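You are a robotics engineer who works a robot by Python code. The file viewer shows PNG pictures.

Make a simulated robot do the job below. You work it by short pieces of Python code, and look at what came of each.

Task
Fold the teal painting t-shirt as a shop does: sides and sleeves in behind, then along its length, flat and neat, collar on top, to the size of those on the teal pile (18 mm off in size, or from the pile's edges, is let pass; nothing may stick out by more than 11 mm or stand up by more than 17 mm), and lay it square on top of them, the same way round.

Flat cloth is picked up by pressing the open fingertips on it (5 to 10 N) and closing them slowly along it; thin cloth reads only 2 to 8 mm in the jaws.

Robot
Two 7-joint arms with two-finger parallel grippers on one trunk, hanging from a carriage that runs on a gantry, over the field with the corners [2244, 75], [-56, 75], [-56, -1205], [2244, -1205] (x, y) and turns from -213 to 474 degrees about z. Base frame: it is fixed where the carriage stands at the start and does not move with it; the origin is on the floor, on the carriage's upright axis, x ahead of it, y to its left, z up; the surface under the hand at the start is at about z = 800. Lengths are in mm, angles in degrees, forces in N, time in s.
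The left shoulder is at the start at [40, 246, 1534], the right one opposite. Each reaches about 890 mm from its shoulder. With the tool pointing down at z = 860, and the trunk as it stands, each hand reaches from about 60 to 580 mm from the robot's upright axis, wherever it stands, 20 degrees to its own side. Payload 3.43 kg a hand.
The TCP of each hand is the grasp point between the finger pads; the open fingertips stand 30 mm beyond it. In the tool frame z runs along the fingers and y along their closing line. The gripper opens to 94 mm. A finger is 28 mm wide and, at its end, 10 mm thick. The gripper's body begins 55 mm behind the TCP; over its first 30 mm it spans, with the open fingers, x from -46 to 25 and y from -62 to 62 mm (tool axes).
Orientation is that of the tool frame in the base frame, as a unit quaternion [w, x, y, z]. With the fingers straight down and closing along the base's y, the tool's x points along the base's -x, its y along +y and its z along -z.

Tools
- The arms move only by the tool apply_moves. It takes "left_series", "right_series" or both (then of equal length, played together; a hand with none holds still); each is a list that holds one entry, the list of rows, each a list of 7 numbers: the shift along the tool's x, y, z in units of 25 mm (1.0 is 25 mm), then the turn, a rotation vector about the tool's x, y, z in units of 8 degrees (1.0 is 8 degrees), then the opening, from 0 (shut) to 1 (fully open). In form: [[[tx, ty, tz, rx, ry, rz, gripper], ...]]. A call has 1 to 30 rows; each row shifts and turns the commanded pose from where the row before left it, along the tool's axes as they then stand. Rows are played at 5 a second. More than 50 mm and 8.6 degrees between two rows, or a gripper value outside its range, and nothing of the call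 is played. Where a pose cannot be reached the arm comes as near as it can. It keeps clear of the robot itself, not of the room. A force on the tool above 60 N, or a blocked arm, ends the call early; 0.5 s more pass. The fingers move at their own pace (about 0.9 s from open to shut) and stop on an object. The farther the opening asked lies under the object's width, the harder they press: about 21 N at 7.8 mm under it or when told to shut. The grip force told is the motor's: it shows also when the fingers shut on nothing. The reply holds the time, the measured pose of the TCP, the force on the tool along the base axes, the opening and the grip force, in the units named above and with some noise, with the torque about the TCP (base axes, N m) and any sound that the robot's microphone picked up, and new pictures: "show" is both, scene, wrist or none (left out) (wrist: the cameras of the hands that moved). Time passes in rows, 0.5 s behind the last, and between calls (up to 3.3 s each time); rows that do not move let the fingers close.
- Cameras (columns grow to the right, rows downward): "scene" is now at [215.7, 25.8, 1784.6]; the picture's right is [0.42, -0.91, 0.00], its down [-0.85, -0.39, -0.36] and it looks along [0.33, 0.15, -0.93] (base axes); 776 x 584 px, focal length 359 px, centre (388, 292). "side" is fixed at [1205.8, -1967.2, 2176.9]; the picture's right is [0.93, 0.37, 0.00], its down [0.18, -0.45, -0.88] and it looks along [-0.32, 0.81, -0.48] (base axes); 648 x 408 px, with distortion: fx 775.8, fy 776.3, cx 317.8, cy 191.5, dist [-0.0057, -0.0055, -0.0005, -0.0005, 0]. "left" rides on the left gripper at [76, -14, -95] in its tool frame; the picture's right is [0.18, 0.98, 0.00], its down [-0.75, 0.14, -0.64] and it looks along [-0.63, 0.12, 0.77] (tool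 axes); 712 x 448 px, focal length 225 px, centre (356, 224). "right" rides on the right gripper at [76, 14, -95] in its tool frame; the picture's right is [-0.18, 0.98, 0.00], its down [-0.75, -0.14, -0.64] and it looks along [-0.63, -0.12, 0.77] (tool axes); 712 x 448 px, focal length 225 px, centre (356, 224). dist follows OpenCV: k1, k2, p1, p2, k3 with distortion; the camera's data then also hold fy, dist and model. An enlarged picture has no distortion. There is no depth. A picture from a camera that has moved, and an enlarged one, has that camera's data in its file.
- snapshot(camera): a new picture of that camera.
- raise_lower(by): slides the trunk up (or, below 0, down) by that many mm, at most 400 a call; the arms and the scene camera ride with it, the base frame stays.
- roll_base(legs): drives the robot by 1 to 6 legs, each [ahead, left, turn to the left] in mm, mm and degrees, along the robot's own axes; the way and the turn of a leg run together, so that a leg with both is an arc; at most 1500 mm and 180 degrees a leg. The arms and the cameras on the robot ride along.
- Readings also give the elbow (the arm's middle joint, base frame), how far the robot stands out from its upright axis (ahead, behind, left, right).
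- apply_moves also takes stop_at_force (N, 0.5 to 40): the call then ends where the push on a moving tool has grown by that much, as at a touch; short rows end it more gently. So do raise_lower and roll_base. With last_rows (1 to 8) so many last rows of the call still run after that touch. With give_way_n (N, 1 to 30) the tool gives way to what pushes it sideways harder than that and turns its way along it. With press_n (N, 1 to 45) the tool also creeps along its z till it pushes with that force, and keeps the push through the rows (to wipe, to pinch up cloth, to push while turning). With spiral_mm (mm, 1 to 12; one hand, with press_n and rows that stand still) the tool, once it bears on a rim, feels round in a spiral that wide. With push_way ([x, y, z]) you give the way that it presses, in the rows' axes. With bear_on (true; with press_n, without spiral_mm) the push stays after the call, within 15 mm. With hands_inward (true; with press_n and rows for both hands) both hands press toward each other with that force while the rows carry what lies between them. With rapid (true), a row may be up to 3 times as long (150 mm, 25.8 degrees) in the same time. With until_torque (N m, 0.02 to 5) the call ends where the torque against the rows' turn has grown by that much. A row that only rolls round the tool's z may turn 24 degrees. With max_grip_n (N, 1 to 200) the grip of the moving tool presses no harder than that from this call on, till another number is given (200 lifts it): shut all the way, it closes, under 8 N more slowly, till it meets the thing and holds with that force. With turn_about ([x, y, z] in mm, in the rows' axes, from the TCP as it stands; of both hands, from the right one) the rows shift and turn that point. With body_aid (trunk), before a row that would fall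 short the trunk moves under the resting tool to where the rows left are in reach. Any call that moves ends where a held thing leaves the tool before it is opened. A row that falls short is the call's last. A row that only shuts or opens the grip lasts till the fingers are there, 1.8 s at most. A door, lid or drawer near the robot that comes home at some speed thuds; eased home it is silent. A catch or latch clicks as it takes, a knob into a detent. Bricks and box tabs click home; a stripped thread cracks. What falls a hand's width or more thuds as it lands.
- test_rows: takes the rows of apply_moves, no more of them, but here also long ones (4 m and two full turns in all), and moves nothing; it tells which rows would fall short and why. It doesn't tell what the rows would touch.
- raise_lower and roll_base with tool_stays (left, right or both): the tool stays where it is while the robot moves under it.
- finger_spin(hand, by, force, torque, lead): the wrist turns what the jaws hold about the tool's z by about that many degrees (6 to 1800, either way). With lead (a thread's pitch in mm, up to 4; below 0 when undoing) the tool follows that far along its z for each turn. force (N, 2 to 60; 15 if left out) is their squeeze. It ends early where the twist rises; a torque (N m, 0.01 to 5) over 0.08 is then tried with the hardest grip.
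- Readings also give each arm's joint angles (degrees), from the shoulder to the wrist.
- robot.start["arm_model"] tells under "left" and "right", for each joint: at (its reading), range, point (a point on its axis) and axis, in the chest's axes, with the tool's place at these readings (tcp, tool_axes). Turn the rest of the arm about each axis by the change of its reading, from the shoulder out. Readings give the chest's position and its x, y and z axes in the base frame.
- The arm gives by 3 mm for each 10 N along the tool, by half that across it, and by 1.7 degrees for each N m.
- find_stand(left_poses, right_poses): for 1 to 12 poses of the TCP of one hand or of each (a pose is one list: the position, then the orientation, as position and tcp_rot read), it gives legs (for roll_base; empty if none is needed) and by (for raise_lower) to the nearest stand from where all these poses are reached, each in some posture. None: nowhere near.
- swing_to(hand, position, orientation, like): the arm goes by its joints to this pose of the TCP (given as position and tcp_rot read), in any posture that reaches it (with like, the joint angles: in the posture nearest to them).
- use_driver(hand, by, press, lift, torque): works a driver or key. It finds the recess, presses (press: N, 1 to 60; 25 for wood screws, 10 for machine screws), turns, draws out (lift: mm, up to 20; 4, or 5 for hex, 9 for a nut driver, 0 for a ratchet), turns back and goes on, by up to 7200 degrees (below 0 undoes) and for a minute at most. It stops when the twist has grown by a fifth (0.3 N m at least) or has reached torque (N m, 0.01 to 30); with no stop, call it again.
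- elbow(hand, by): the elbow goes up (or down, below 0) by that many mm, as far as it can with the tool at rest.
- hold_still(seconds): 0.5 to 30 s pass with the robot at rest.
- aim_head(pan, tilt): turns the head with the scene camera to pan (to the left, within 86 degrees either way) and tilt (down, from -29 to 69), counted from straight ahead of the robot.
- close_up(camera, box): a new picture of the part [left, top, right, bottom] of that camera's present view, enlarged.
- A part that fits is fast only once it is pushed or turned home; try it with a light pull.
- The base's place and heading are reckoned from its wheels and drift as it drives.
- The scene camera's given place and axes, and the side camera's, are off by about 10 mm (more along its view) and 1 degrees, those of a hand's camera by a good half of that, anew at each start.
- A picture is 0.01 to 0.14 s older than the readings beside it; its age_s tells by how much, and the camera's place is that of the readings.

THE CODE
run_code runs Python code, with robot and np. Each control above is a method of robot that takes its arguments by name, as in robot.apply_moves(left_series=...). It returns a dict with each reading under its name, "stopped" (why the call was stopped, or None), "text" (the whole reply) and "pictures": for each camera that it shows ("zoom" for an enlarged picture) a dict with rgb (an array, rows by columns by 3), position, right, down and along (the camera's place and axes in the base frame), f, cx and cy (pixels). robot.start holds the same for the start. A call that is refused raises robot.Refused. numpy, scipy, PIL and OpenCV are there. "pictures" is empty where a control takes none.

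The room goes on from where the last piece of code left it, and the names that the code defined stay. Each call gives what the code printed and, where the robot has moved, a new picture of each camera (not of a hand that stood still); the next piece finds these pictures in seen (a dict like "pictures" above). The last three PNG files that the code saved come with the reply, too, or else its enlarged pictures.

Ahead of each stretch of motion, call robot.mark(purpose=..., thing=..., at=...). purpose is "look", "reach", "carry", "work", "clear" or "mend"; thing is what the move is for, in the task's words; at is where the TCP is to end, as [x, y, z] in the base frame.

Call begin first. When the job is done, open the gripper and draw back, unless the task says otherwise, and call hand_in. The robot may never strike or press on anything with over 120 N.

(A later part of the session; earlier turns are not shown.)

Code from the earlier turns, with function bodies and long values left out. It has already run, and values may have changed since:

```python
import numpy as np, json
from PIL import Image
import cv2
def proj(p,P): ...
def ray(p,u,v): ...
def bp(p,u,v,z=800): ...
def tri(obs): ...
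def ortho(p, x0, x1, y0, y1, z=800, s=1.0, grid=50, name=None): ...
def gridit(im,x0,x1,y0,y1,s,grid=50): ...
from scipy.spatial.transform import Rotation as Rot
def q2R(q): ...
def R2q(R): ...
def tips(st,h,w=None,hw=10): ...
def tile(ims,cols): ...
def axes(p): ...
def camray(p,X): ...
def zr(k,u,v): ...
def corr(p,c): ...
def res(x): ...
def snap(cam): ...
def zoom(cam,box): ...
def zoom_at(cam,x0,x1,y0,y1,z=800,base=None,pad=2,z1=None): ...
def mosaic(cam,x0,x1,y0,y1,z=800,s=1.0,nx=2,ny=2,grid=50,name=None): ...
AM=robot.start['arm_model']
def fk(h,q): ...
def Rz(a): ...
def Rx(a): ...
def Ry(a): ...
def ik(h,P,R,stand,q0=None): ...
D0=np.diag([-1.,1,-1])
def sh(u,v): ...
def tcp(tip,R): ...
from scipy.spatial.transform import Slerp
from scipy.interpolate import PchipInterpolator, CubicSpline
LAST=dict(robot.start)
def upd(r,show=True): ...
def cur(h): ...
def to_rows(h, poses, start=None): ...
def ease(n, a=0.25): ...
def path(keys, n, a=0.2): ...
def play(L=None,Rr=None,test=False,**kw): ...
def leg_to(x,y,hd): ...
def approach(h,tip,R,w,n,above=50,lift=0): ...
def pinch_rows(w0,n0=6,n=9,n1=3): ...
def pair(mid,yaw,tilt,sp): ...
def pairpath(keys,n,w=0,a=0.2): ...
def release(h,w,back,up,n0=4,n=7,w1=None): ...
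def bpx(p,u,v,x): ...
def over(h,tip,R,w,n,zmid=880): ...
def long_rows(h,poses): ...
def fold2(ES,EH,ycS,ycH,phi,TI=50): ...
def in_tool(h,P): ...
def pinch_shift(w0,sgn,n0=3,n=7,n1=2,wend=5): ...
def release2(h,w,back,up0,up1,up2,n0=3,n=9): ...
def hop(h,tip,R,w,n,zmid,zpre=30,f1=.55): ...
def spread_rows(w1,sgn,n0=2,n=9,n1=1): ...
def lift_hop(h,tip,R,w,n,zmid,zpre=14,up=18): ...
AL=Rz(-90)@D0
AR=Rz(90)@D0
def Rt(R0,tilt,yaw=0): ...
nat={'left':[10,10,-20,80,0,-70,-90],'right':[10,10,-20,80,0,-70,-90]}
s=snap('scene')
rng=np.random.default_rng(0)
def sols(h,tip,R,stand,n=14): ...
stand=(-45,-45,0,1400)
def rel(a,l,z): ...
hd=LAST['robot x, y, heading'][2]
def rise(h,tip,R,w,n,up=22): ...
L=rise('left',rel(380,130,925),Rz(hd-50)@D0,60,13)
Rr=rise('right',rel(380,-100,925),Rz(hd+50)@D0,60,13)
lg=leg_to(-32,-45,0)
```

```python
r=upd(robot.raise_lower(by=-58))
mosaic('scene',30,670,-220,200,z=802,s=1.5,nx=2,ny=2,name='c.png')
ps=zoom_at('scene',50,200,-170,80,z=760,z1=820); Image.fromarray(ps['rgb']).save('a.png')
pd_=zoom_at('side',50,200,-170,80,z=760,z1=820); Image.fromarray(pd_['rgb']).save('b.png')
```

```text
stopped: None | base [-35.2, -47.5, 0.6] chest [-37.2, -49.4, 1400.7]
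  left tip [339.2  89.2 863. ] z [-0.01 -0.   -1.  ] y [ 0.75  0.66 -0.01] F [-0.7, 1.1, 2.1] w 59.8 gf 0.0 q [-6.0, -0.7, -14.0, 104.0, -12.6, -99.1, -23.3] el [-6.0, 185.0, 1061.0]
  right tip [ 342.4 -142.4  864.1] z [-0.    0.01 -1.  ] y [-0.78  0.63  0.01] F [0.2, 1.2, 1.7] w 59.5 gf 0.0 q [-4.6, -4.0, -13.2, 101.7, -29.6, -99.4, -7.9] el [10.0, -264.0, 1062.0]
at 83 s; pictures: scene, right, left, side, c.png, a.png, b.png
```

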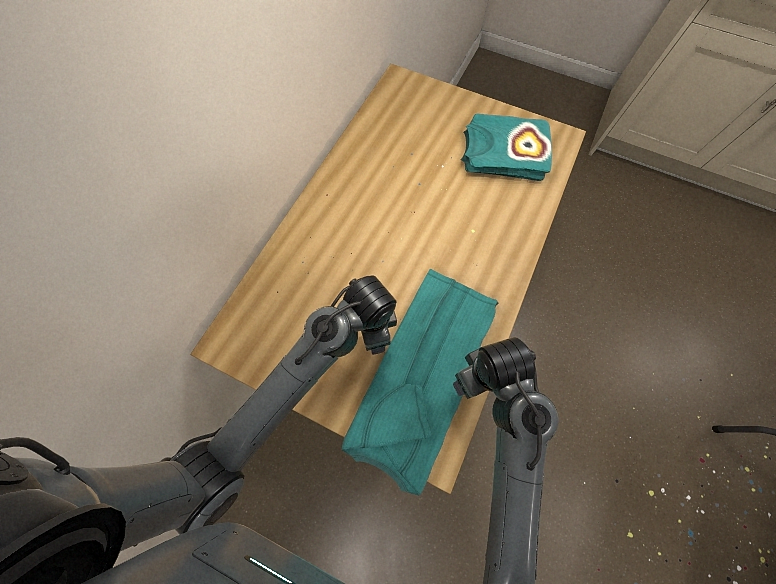

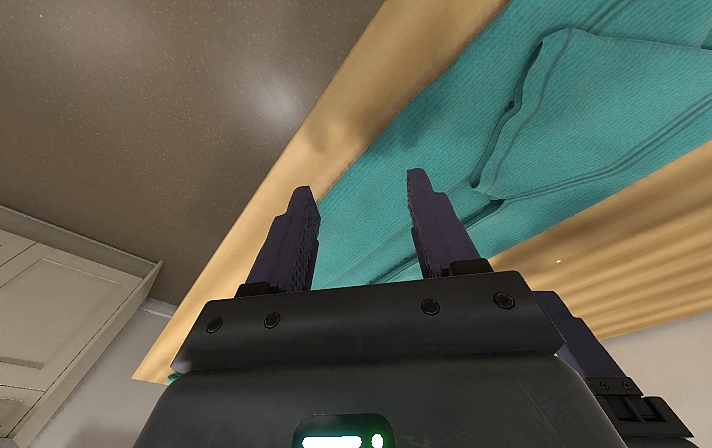

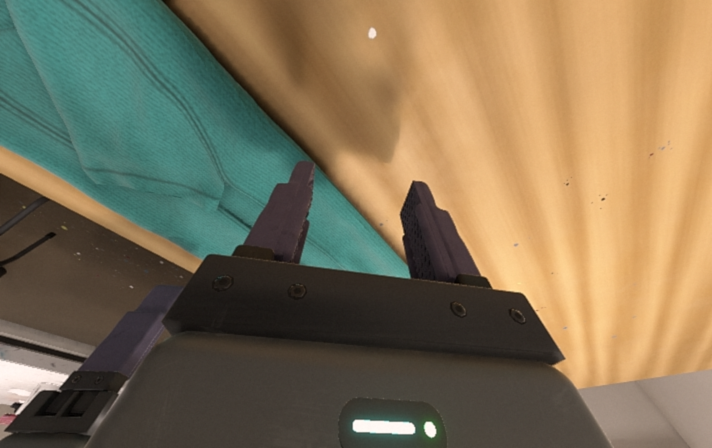

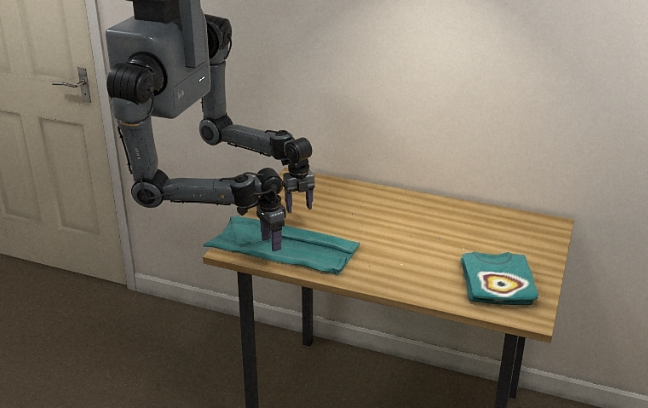

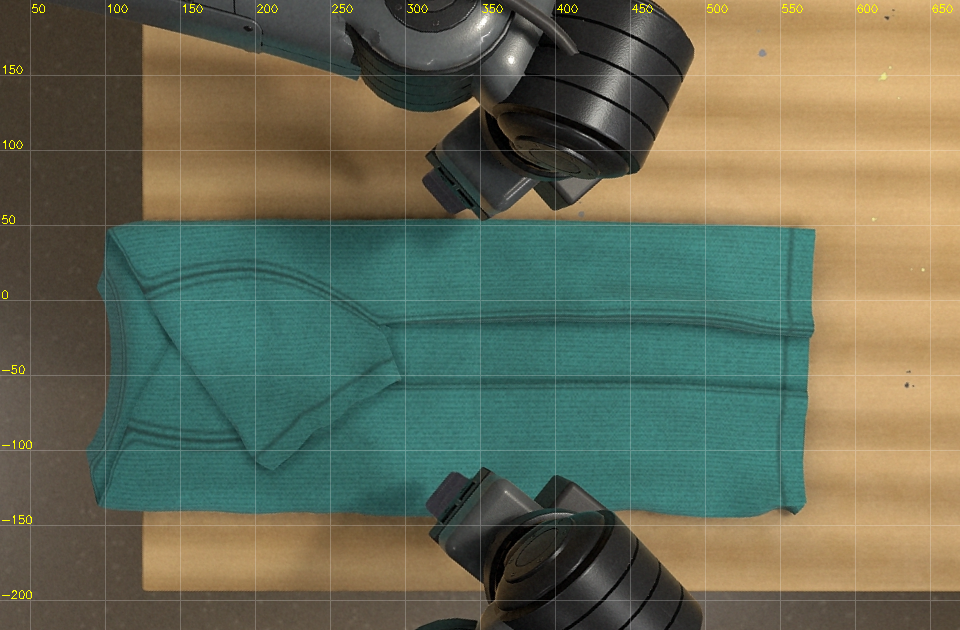

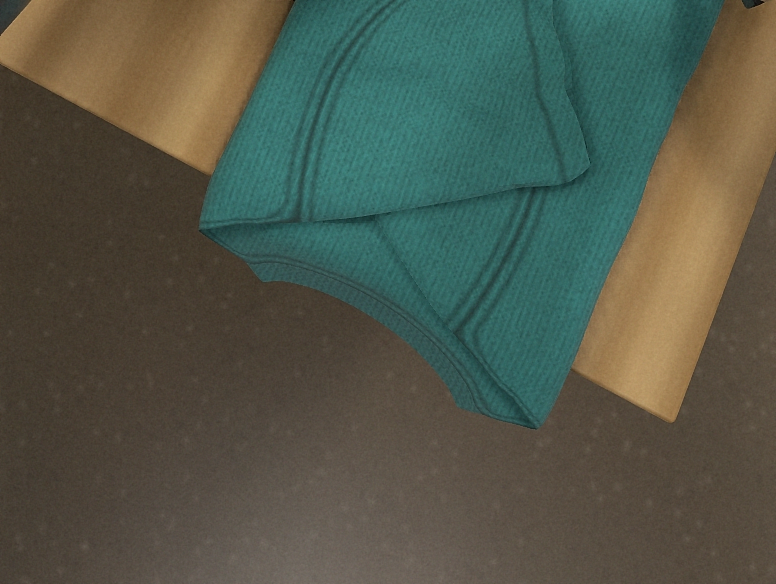

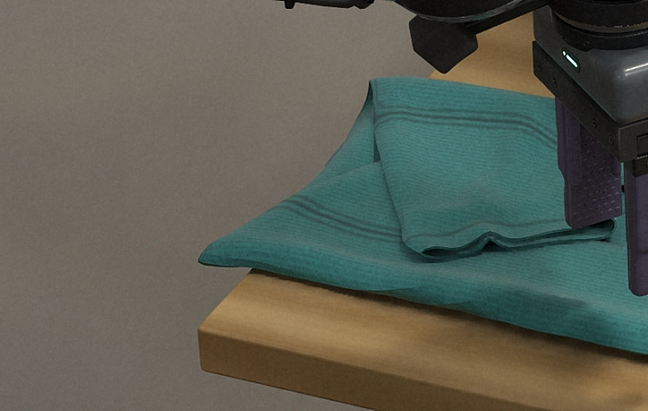

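```python
wE=38
hL=np.array([571-4.5-wE/2,33.5]); hR=np.array([564.5-4.5-wE/2,-125.5])
def half(phi,E,x1,y1,T1=78,z1=827):
    f=phi/180; xf=(E[0]+x1)/2; r_=(E[0]-x1)/2; s=max(np.sin(np.radians(phi)),0)
    tl=np.interp(phi,[0,40,90,135,180],[0,4,28,62,T1])
    return np.array([xf+r_*np.cos(np.radians(phi)),E[1]+(y1-E[1])*f,E[2]+0.78*r_*s**1.15+(z1-E[2])*f]),tl
def appr2(h,tip,R,w,n):
    t0,R0=cur(h); w0=LAST[h+'_grip_width']; tip=np.array(tip,float); S=Slerp([0,1],Rot.from_matrix([R0,R]))
    m=t0+(tip-t0)*.95; m[2]=tip[2]+20
    return path([(0,t0,R0,w0),(0.8,m,S(.96).as_matrix(),w),(1,tip,R,w)],n)
L=appr2('left',[*hL,826],AL,wE,12); Rr=appr2('right',[*hR,826],AR,wE,12)
def chain(E,R0,y):
    P=[]
    for ph in range(0,181,15):
        t,tl=half(ph,E,116,y); P.append((t,Rt(R0,tl),0))
    return P+[(np.array([70,y,830.]),Rt(R0,82),.5),(np.array([70,y,795.]),Rt(R0,88),60),(np.array([121,y,795.]),Rt(R0,88),60)]
CL=chain(np.array([hL[0]-12,hL[1],805]),AL,35); CR=chain(np.array([hR[0]-12,hR[1],805]),AR,-125)
print(robot.test_rows(left_series=[long_rows('left',L+CL)],right_series=[long_rows('right',Rr+CR)])['text'])
```

```text
left hand would fall short: row 22, 23, 24, 25, 26, 27, 28 (row 22: joint 6 at its end (1 is at the shoulder); short by 41.0 mm and 9.0 degrees; another posture of the arm reaches the last pose; with body_aid the robot looks for a place from which the rows are in reach)
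right hand would fall short: row 22, 23, 24, 25, 26, 27, 28 (row 22: joint 6 at its end (1 is at the shoulder); short by 44.0 mm and 9.0 degrees; the last pose is in reach with the trunk moved by -50.0 mm; with body_aid the robot looks for a place from which the rows are in reach)
at 83 s; pictures: scene, side
```

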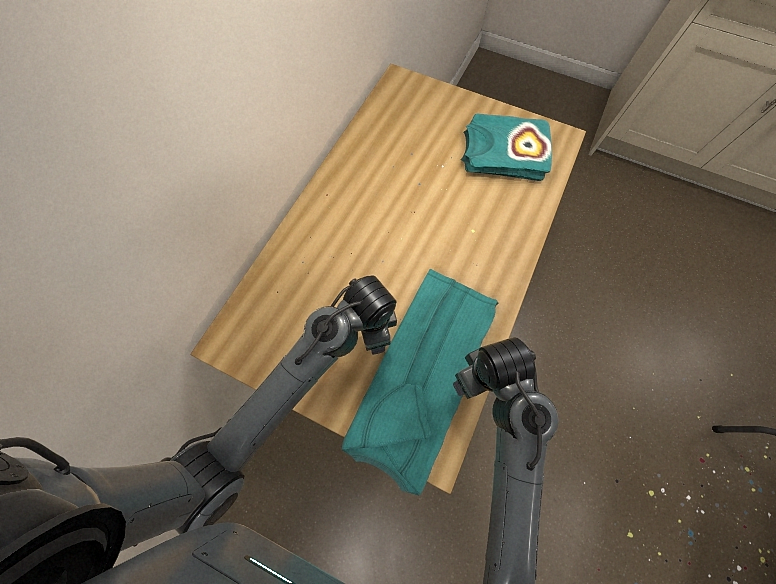

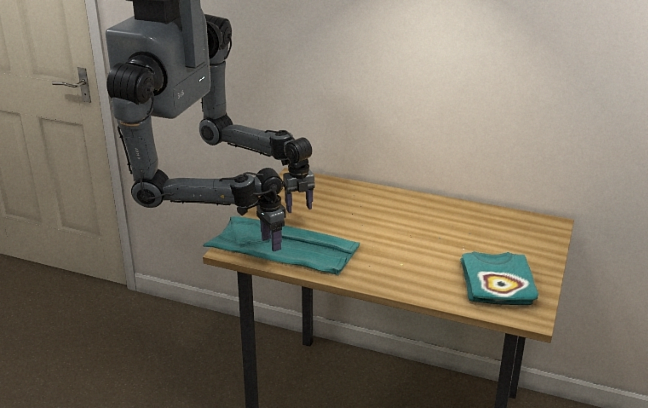

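```python
def half(phi,E,x1,y1,sched,k=0.78,z1=827):
    f=phi/180; xf=(E[0]+x1)/2; r_=(E[0]-x1)/2; s=max(np.sin(np.radians(phi)),0)
    tl=float(PchipInterpolator([0,30,60,90,135,180],sched)(phi))
    return np.array([xf+r_*np.cos(np.radians(phi)),E[1]+(y1-E[1])*f,E[2]+k*r_*s**1.15+(z1-E[2])*f]),tl
def chain(E,R0,y,sched,k):
    P=[]
    for ph in range(0,181,12):
        t,tl=half(ph,E,116,y,sched,k); P.append((t,Rt(R0,tl),0))
    return P+[(np.array([70,y,830.]),Rt(R0,82),.5),(np.array([70,y,795.]),Rt(R0,85),60),(np.array([121,y,795.]),Rt(R0,85),60)]
for sched,k in (([0,28,55,70,76,78],.78),([0,35,65,80,80,78],.78),([0,20,42,58,72,78],.7),([0,28,55,70,76,78],.65)):
    CL=chain(np.array([hL[0]-12,hL[1],805]),AL,35,sched,k); CR=chain(np.array([hR[0]-12,hR[1],805]),AR,-125,sched,k)
    print(sched,k,robot.test_rows(left_series=[long_rows('left',L[1::2]+CL)],right_series=[long_rows('right',Rr[1::2]+CR)])['text'][:420],'\n')
```

```text
[0, 28, 55, 70, 76, 78] 0.78 right hand would fall short: row 24, 25 (row 24: the arm would meet the robot's body; short by 14.0 mm and 1.0 degrees; another posture of the arm reaches the last pose; with body_aid the robot looks for a place from which the rows are in reach) 

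[0, 35, 65, 80, 80, 78] 0.78 right hand would fall short: row 24, 25 (row 24: the arm would meet the robot's body; short by 12.0 mm and 1.0 degrees; another posture of the arm reaches the last pose; with body_aid the robot looks for a place from which the rows are in reach) 

[0, 20, 42, 58, 72, 78] 0.7 right hand would fall short: row 24, 25 (row 24: the arm would meet the robot's body; short by 14.0 mm and 1.0 degrees; another posture of the arm reaches the last pose; with body_aid the robot looks for a place from which the rows are in reach) 

[0, 28, 55, 70, 76, 78] 0.65 right hand would fall short: row 24, 25 (row 24: the arm would meet the robot's body; short by 14.0 mm and 1.0 degrees; another posture of the arm reaches the last pose; with body_aid the robot looks for a place from which the rows are in reach)
at 83 s; pictures: scene, side
```

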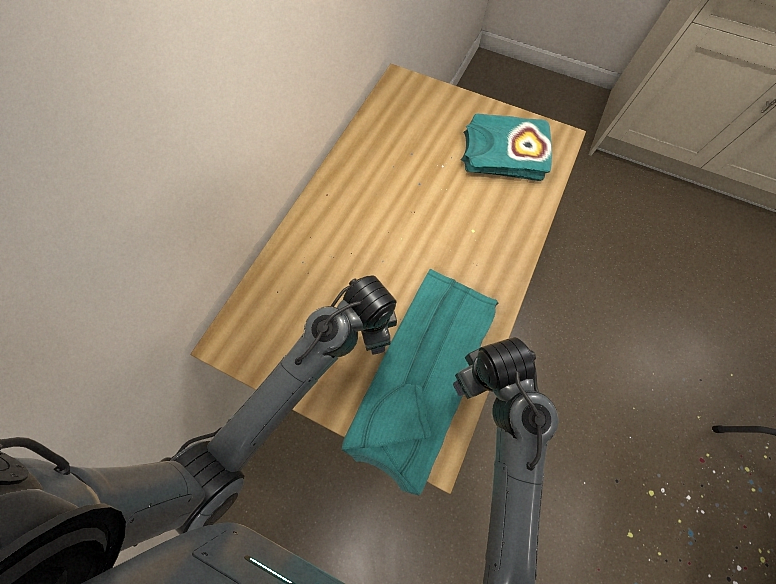

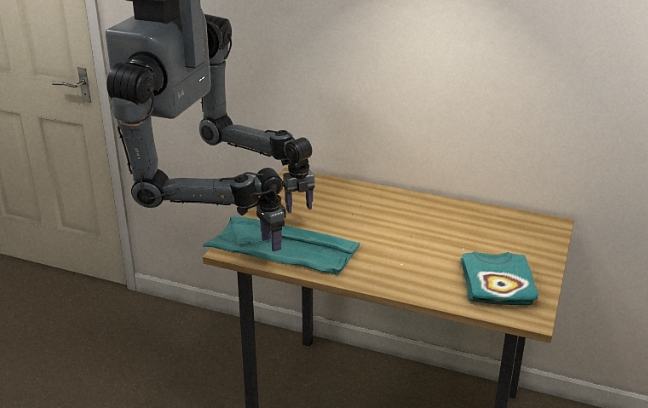

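```python
robot.mark(purpose='reach',thing='teal painting t-shirt',at=[547,33,836])
L=appr2('left',[*hL,818],AL,wE,12); Rr=appr2('right',[*hR,826],AR,wE,12)
r=play(L,Rr)
def foot(h,box,nm,z=806):
    p=zoom(h,box); im=p['rgb'].copy(); t,R=cur(h); w=LAST[h+'_grip_width']
    for sy in(-1,1):
        Q=np.array([t+R@np.array([sx*14,sy*(w/2+d),0]) for sx,d in((-1,0),(1,0),(1,10),(-1,10))]); Q[:,2]=z
        cv2.polylines(im,[proj(p,Q).astype(np.int32)],True,(255,0,0),1)
    Image.fromarray(im).save(nm); return p
pl=foot('left',[270,120,470,270],'a.png'); pr=foot('right',[260,120,460,270],'b.png')
```

```text
stopped: None | base [-35.2, -47.5, 0.6] chest [-37.2, -49.4, 1400.7]
  left tip [547.9  33.5 817.7] z [-0.  0. -1.] y [ 1. -0. -0.] F [0.9, 1.1, 0.8] w 37.2 gf 0.0 q [38.6, -7.1, -17.7, 37.1, -22.2, -74.8, -51.5] el [232.0, 150.0, 1157.0]
  right tip [ 541.4 -125.4  825.5] z [ 0. -0. -1.] y [-1.  0. -0.] F [-0.2, 0.6, 1.4] w 38.1 gf 0.1 q [36.5, -4.1, -17.9, 42.9, -34.0, -76.7, -38.7] el [231.0, -257.0, 1147.0]
at 87 s; pictures: scene, right, left, side, a.png, b.png
```

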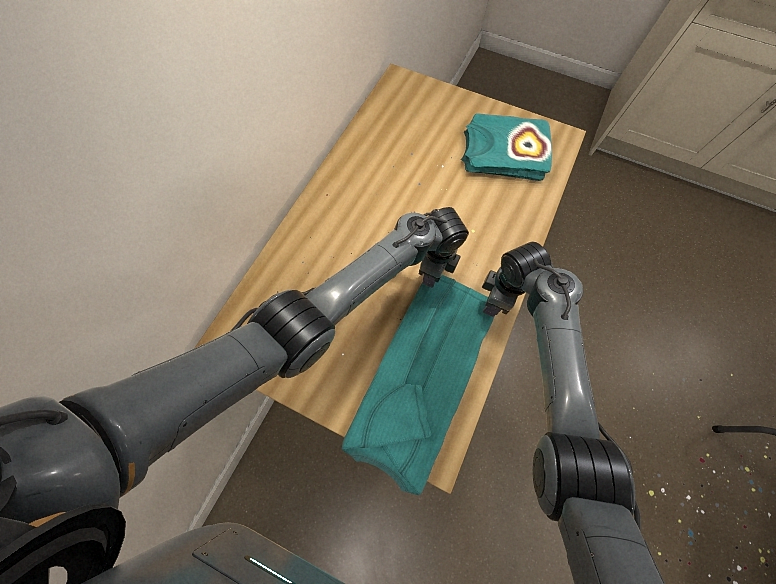

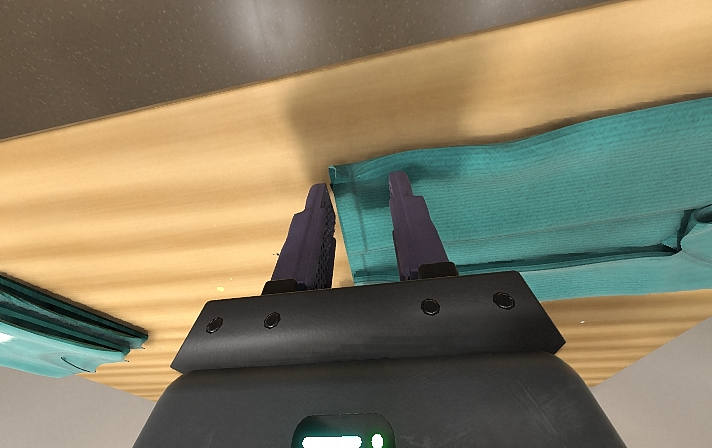

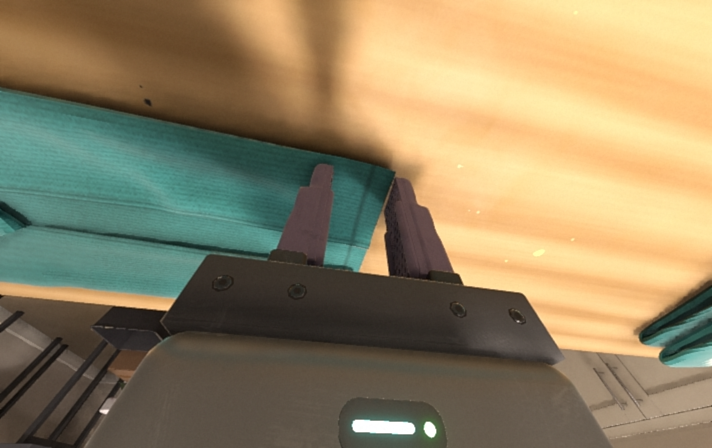

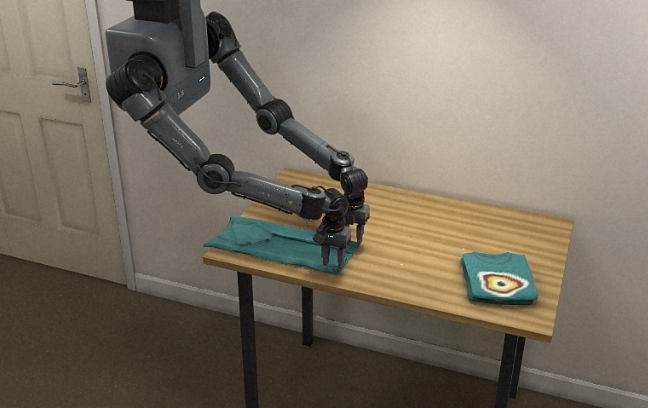

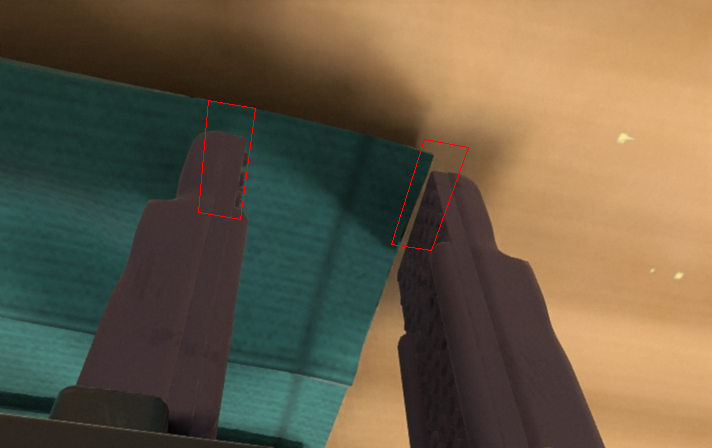

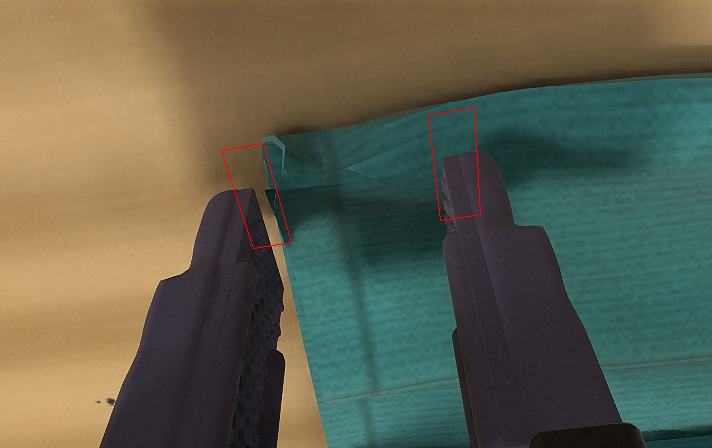

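```python
tl,_=cur('left'); tr,_=cur('right')
tl1=np.array([tl[0]-4.5,tl[1]-0.5,809.5]); tr1=np.array([tr[0]-6.5,tr[1]-1,810])
ss=ease(4,.3)
r=play([(tl+(tl1-tl)*np.array([min(1,2*s),s,s]),AL,wE) for s in ss],[(tr+(tr1-tr)*np.array([min(1,3*s),s,s]),AR,wE) for s in ss])
r=upd(robot.apply_moves(left_series=[pinch_shift(wE,-1,n0=4,wend=10)],right_series=[pinch_shift(wE,+1,n0=4,wend=10)],press_n=8,max_grip_n=10))
Image.fromarray(zoom('left',[290,120,440,240])['rgb']).save('a.png')
Image.fromarray(zoom('right',[290,130,430,240])['rgb']).save('b.png')
mosaic('scene',30,670,-220,200,z=802,s=1.5,nx=2,ny=2,name='c.png');
```

```text
stopped: None | base [-35.2, -47.5, 0.6] chest [-37.3, -49.4, 1400.7]
  left tip [542.5  32.7 809.7] z [-0. -0. -1.] y [ 1.    0.01 -0.  ] F [1.9, 0.2, 1.2] w 37.2 gf 0.0 q [37.8, -7.0, -18.3, 37.0, -21.7, -74.0, -51.1] el [228.0, 150.0, 1154.0]
  right tip [ 534.7 -126.6  810.5] z [ 0.  0. -1.] y [-1.   -0.01 -0.  ] F [-0.2, -0.8, 0.2] w 38.1 gf 0.1 q [36.0, -3.6, -19.5, 41.7, -33.1, -74.5, -39.2] el [229.0, -259.0, 1145.0]
stopped: None | base [-35.2, -47.5, 0.6] chest [-36.4, -49.4, 1400.7]
  left tip [532.7  31.6 804.8] z [ 0.01  0.   -1.  ] y [1.   0.01 0.01] F [1.4, 0.6, 7.8] w 8.1 gf 11.2 q [34.8, -6.3, -19.0, 41.4, -22.4, -74.8, -49.7] el [215.0, 154.0, 1142.0]
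  right tip [ 523.9 -125.7  805.7] z [ 0.01  0.   -1.  ] y [-1.   -0.   -0.01] F [0.0, 0.8, 6.1] w 3.1 gf 10.6 q [33.2, -3.0, -19.9, 45.5, -34.1, -75.1, -37.7] el [216.0, -263.0, 1134.0]
at 92 s; pictures: scene, right, left, side, a.png, b.png, c.png
```

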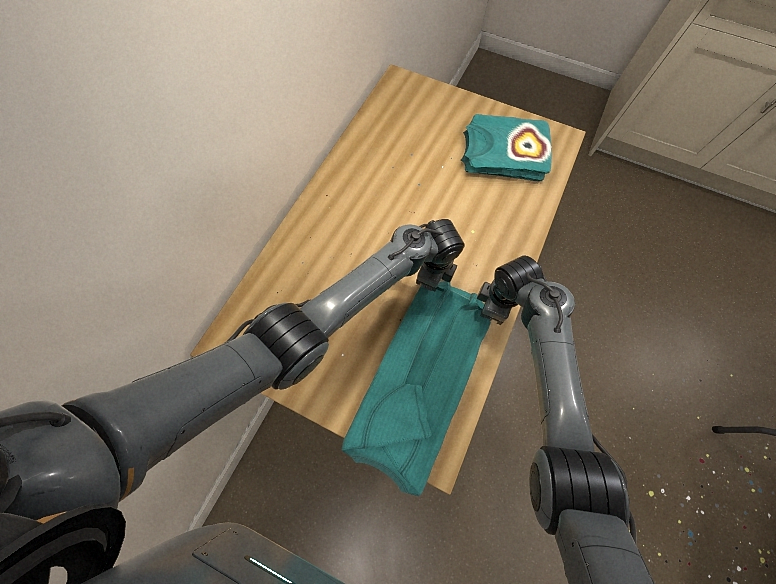

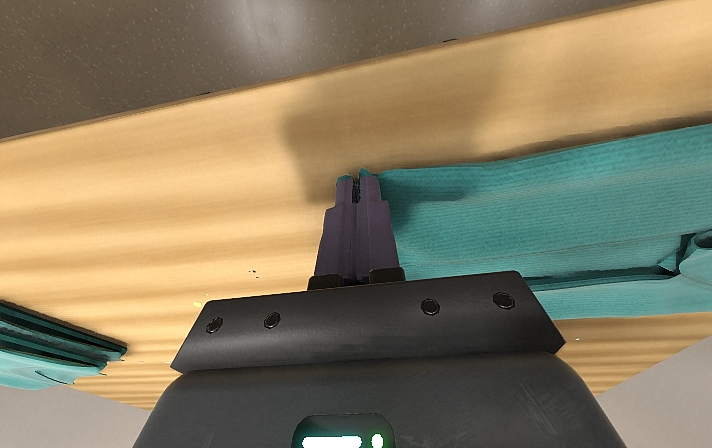

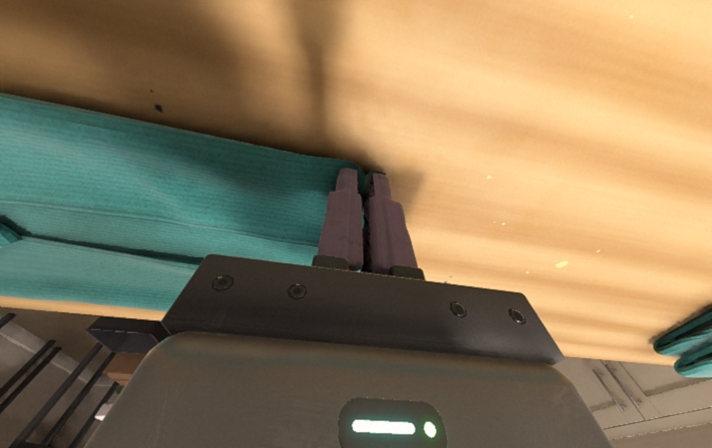

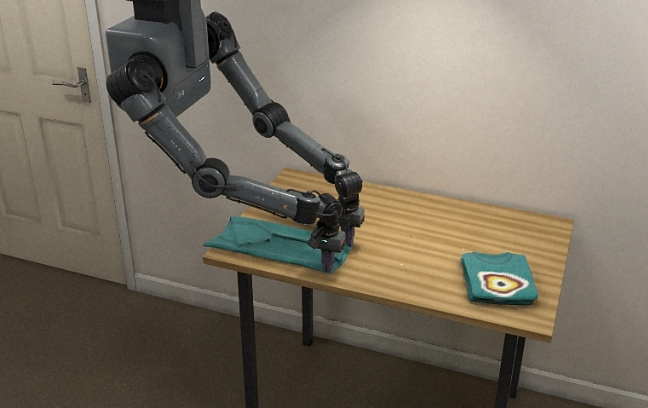

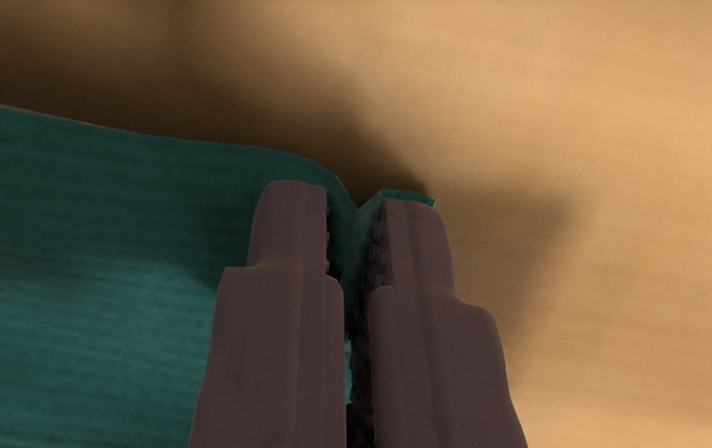

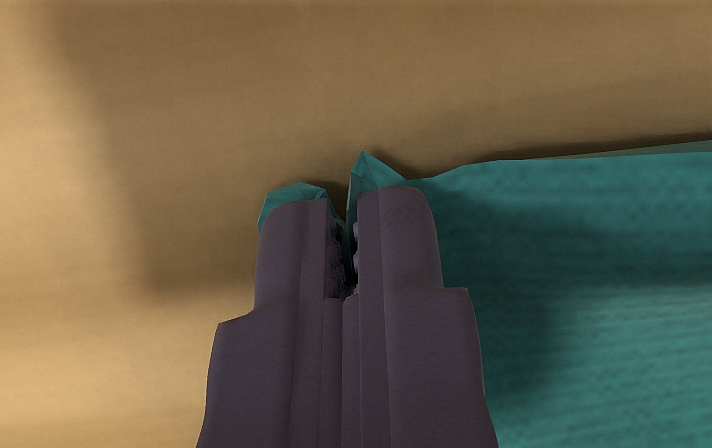

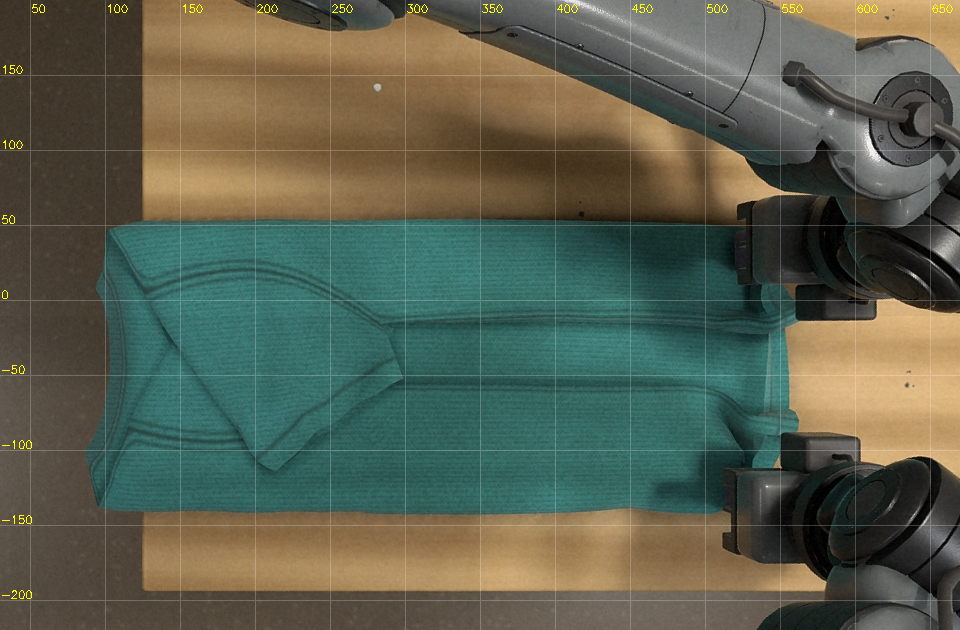

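```python
Image.fromarray(zoom_at('scene',480,590,-150,60,z=800,z1=830)['rgb']).save('a.png')
Image.fromarray(zoom_at('side',470,600,-150,50,z=800,z1=830)['rgb']).save('b.png')
im=zoom('right',[325,155,395,215])['rgb']; Image.fromarray(np.clip(255*(im/255.)**.6,0,255).astype(np.uint8)).save('c.png')
```

```text
at 92 s; pictures: a.png, b.png, c.png
```

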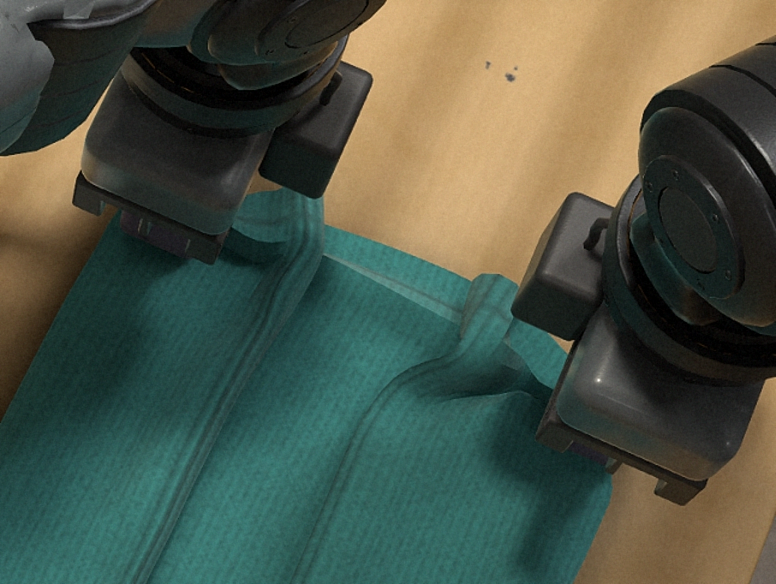

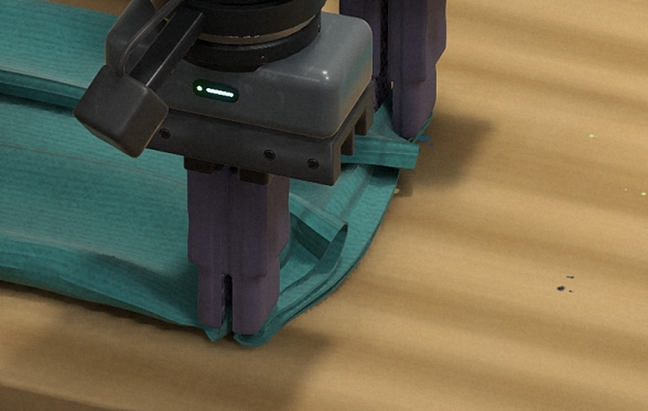

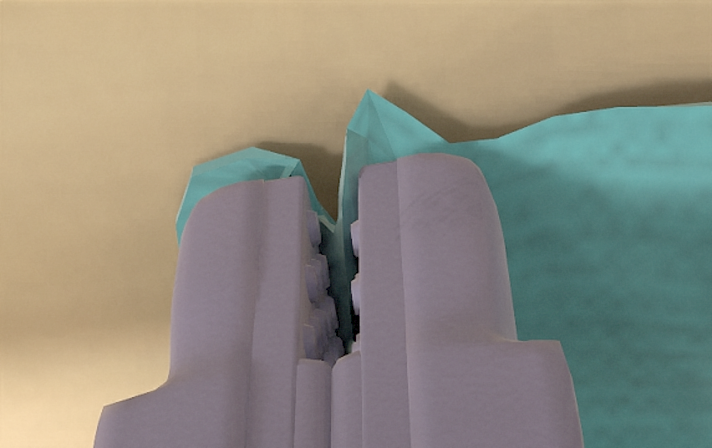

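```python
EL,_=cur('left'); ER,_=cur('right'); sched=[0,24,50,67,75,78]
def fold3(E,R0,x1,y1,n=28):
    P=[]
    for s in ease(n,0.18):
        t,tl=half(180*s,E,x1,y1,sched,0.8,828); P.append((t,Rt(R0,tl),0))
    return P
L=fold3(EL,AL,121,34); Rr=fold3(ER,AR,119,-125.5)
play(L,Rr,test=True)
robot.mark(purpose='work',thing='teal painting t-shirt',at=[float(v) for v in tcp(L[-1][0],L[-1][1])])
t=robot.test_rows(left_series=[to_rows('left',L)],right_series=[to_rows('right',Rr)])['text']
if 'every row' in t:
    r=play(L,Rr)
    mosaic('scene',20,420,-200,110,z=815,s=2.2,nx=1,ny=1,name='c.png')
    Image.fromarray(zoom_at('side',50,360,-150,60,z=770,z1=840)['rgb']).save('a.png')
```

```text
every row is in reach
stopped: None | base [-35.2, -47.5, 0.6] chest [-37.2, -49.3, 1400.5]
  left tip [117.2  36.6 824.2] z [ 0.98 -0.01 -0.21] y [0.21 0.   0.98] F [0.1, 4.9, 1.6] w 6.2 gf 10.8 q [-36.4, 9.3, -57.5, 74.4, 67.8, 31.0, -64.6] el [-190.0, 223.0, 1118.0]
  right tip [ 116.4 -126.5  828.4] z [ 0.98  0.   -0.22] y [-0.22 -0.   -0.98] F [2.8, -1.8, -1.2] w 2.8 gf 10.8 q [-38.2, 7.4, -55.8, 75.2, 67.4, 31.6, -66.2] el [-189.0, -316.0, 1123.0]
at 100 s; pictures: scene, right, left, side, c.png, a.png
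```

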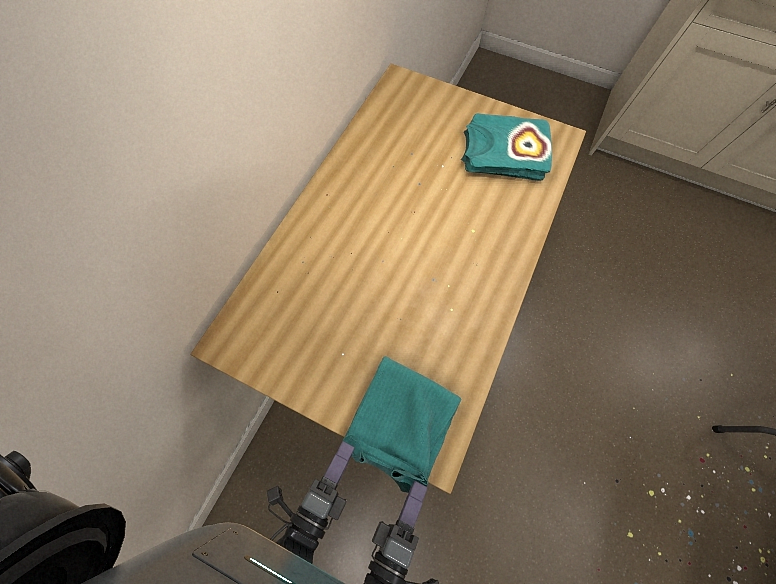

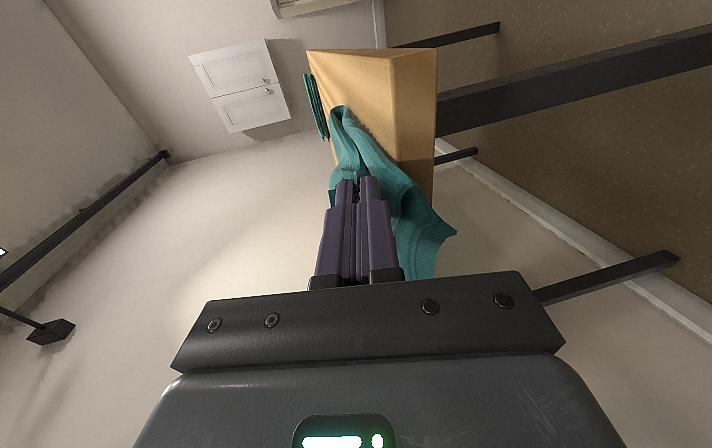

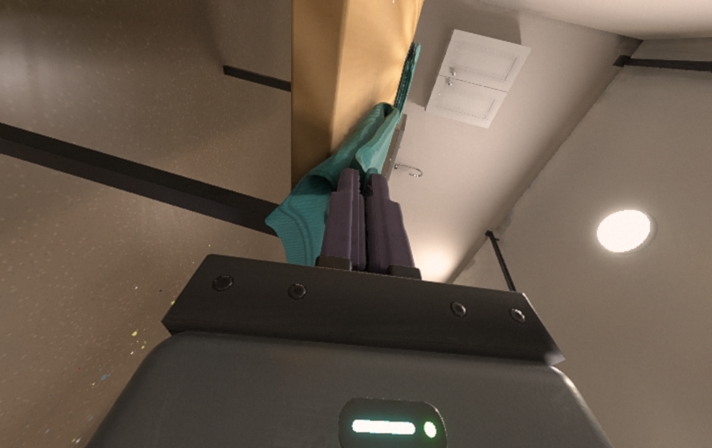

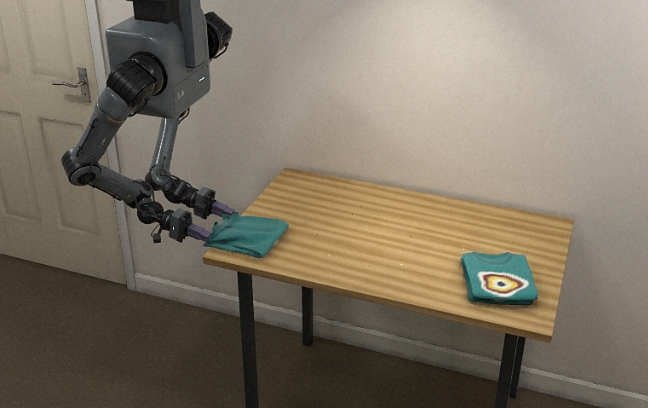

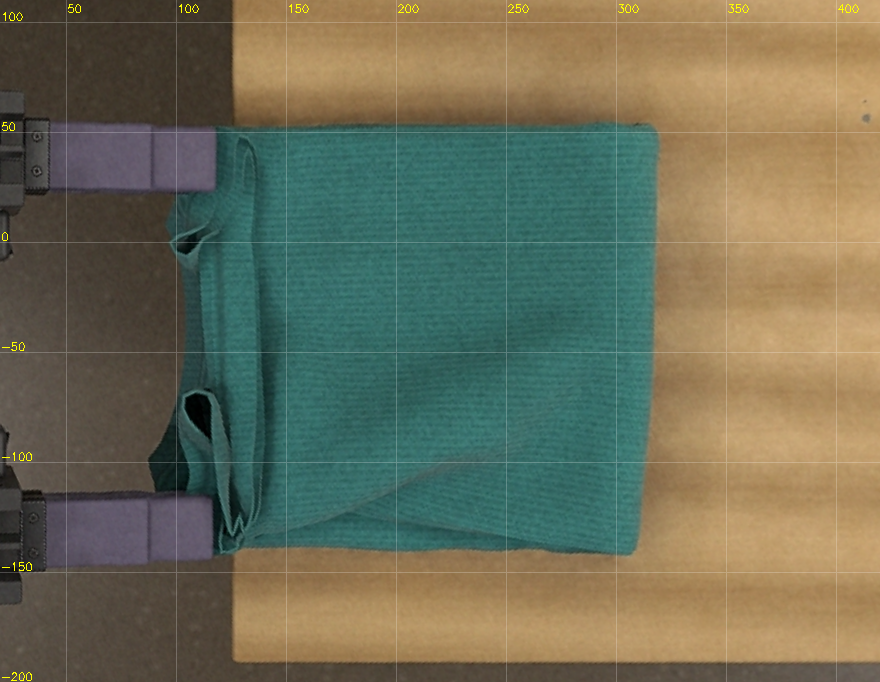

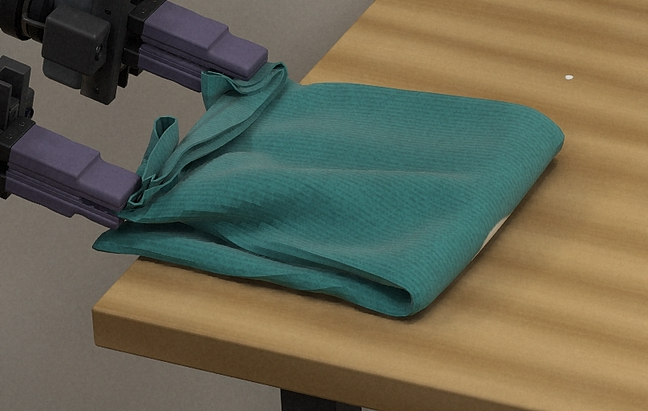

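```python
def Rs(R0,tilt,toe): return Rz(toe)@Ry(-tilt)@R0
def regrip(h,R0,y,toe,xb=74,n=16,TI=84):
    t0,Rc=cur(h); up=Rc[:,1]*np.sign(Rc[2,1]); R1=Rs(R0,TI,toe); S=Slerp([0,1],Rot.from_matrix([Rc,R1]))
    w0=LAST[h+'_grip_width']
    P=[(t0+up*(w-w0)/2*.8,Rc,w) for w in (18,30,36)]; t1=P[-1][0]
    P+=path([(0,t1,Rc,36),(0.36,np.array([xb+12,t1[1],t1[2]-1]),S(.2).as_matrix(),38),(0.55,np.array([xb,y,t1[2]-6]),S(.6).as_matrix(),55),(0.8,np.array([xb,y,812]),R1,94),(1,np.array([xb+8,y,808]),R1,94)],n,a=0.15)
    return P
for toe in (0,8,14):
    L=regrip('left',AL,35,-toe); Rr=regrip('right',AR,-124,toe)
    ext=lambda P:P+[(P[-1][0]+[38,0,0],P[-1][1],94)]
    print(toe,robot.test_rows(left_series=[long_rows('left',ext(L))],right_series=[long_rows('right',ext(Rr))])['text'][:300])
Image.fromarray(zoom('left',[250,80,450,270])['rgb']).save('a.png')
Image.fromarray(zoom('right',[290,85,490,280])['rgb']).save('b.png')
```

```text
0 every row is in reach
8 every row is in reach
14 every row is in reach
at 100 s; pictures: scene, side, a.png, b.png
```

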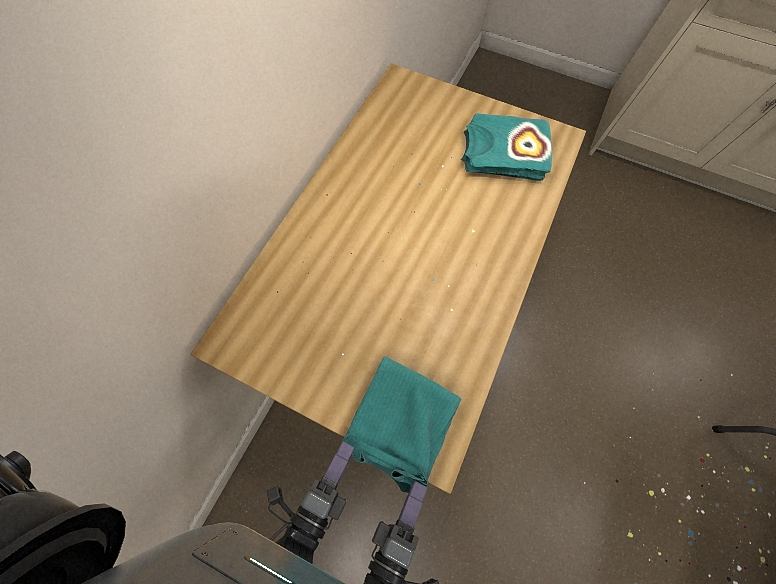

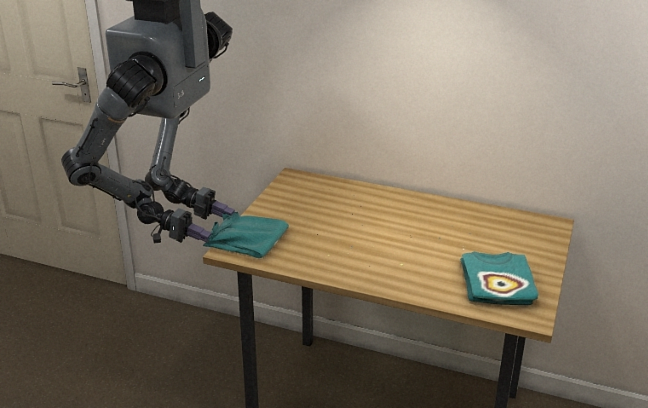

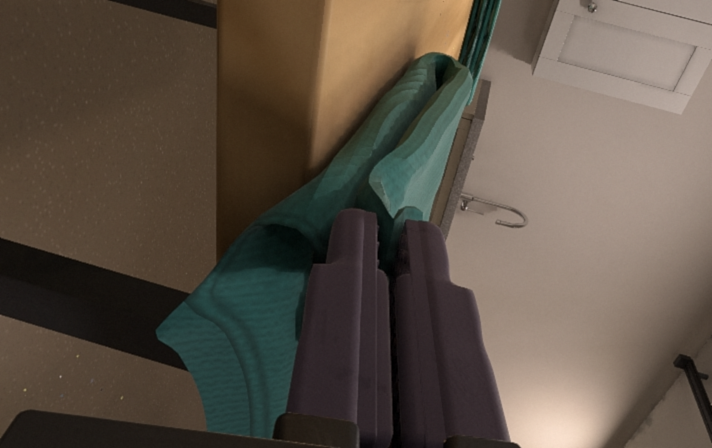

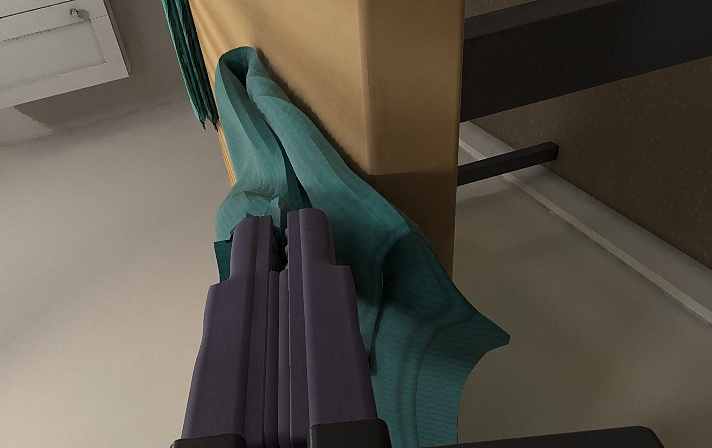

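```python
L=regrip('left',AL,35,0,n=13); Rr=regrip('right',AR,-124,0,n=13)
robot.mark(purpose='reach',thing='teal painting t-shirt',at=[90,35,811])
r=play(L,Rr)
mosaic('scene',20,420,-200,110,z=815,s=2.2,nx=1,ny=1,name='c.png')
pd_=zoom_at('side',50,360,-150,60,z=770,z1=840); Image.fromarray(pd_['rgb']).save('a.png')
pl=zoom('left',[230,70,480,270]); pr=zoom('right',[250,70,500,270]); Image.fromarray(np.hstack([pl['rgb'],pr['rgb']])).save('b.png')
```

```text
stopped: None | base [-35.2, -47.5, 0.6] chest [-37.2, -49.4, 1400.7]
  left tip [ 82.2  35.2 807.9] z [ 0.99 -0.   -0.1 ] y [0.1  0.   0.99] F [-2.5, 4.1, 0.5] w 93.9 gf 0.0 q [-43.6, -3.5, -34.6, 63.2, 50.5, 58.3, -69.2] el [-214.0, 155.0, 1139.0]
  right tip [  81.7 -123.8  807.8] z [ 0.99  0.   -0.11] y [-0.11  0.   -0.99] F [3.6, -1.6, -1.1] w 93.9 gf 0.0 q [-38.6, -5.3, -42.2, 54.0, 69.1, 54.5, -55.0] el [-185.0, -246.0, 1124.0]
at 104 s; pictures: scene, right, left, side, c.png, a.png, b.png
```

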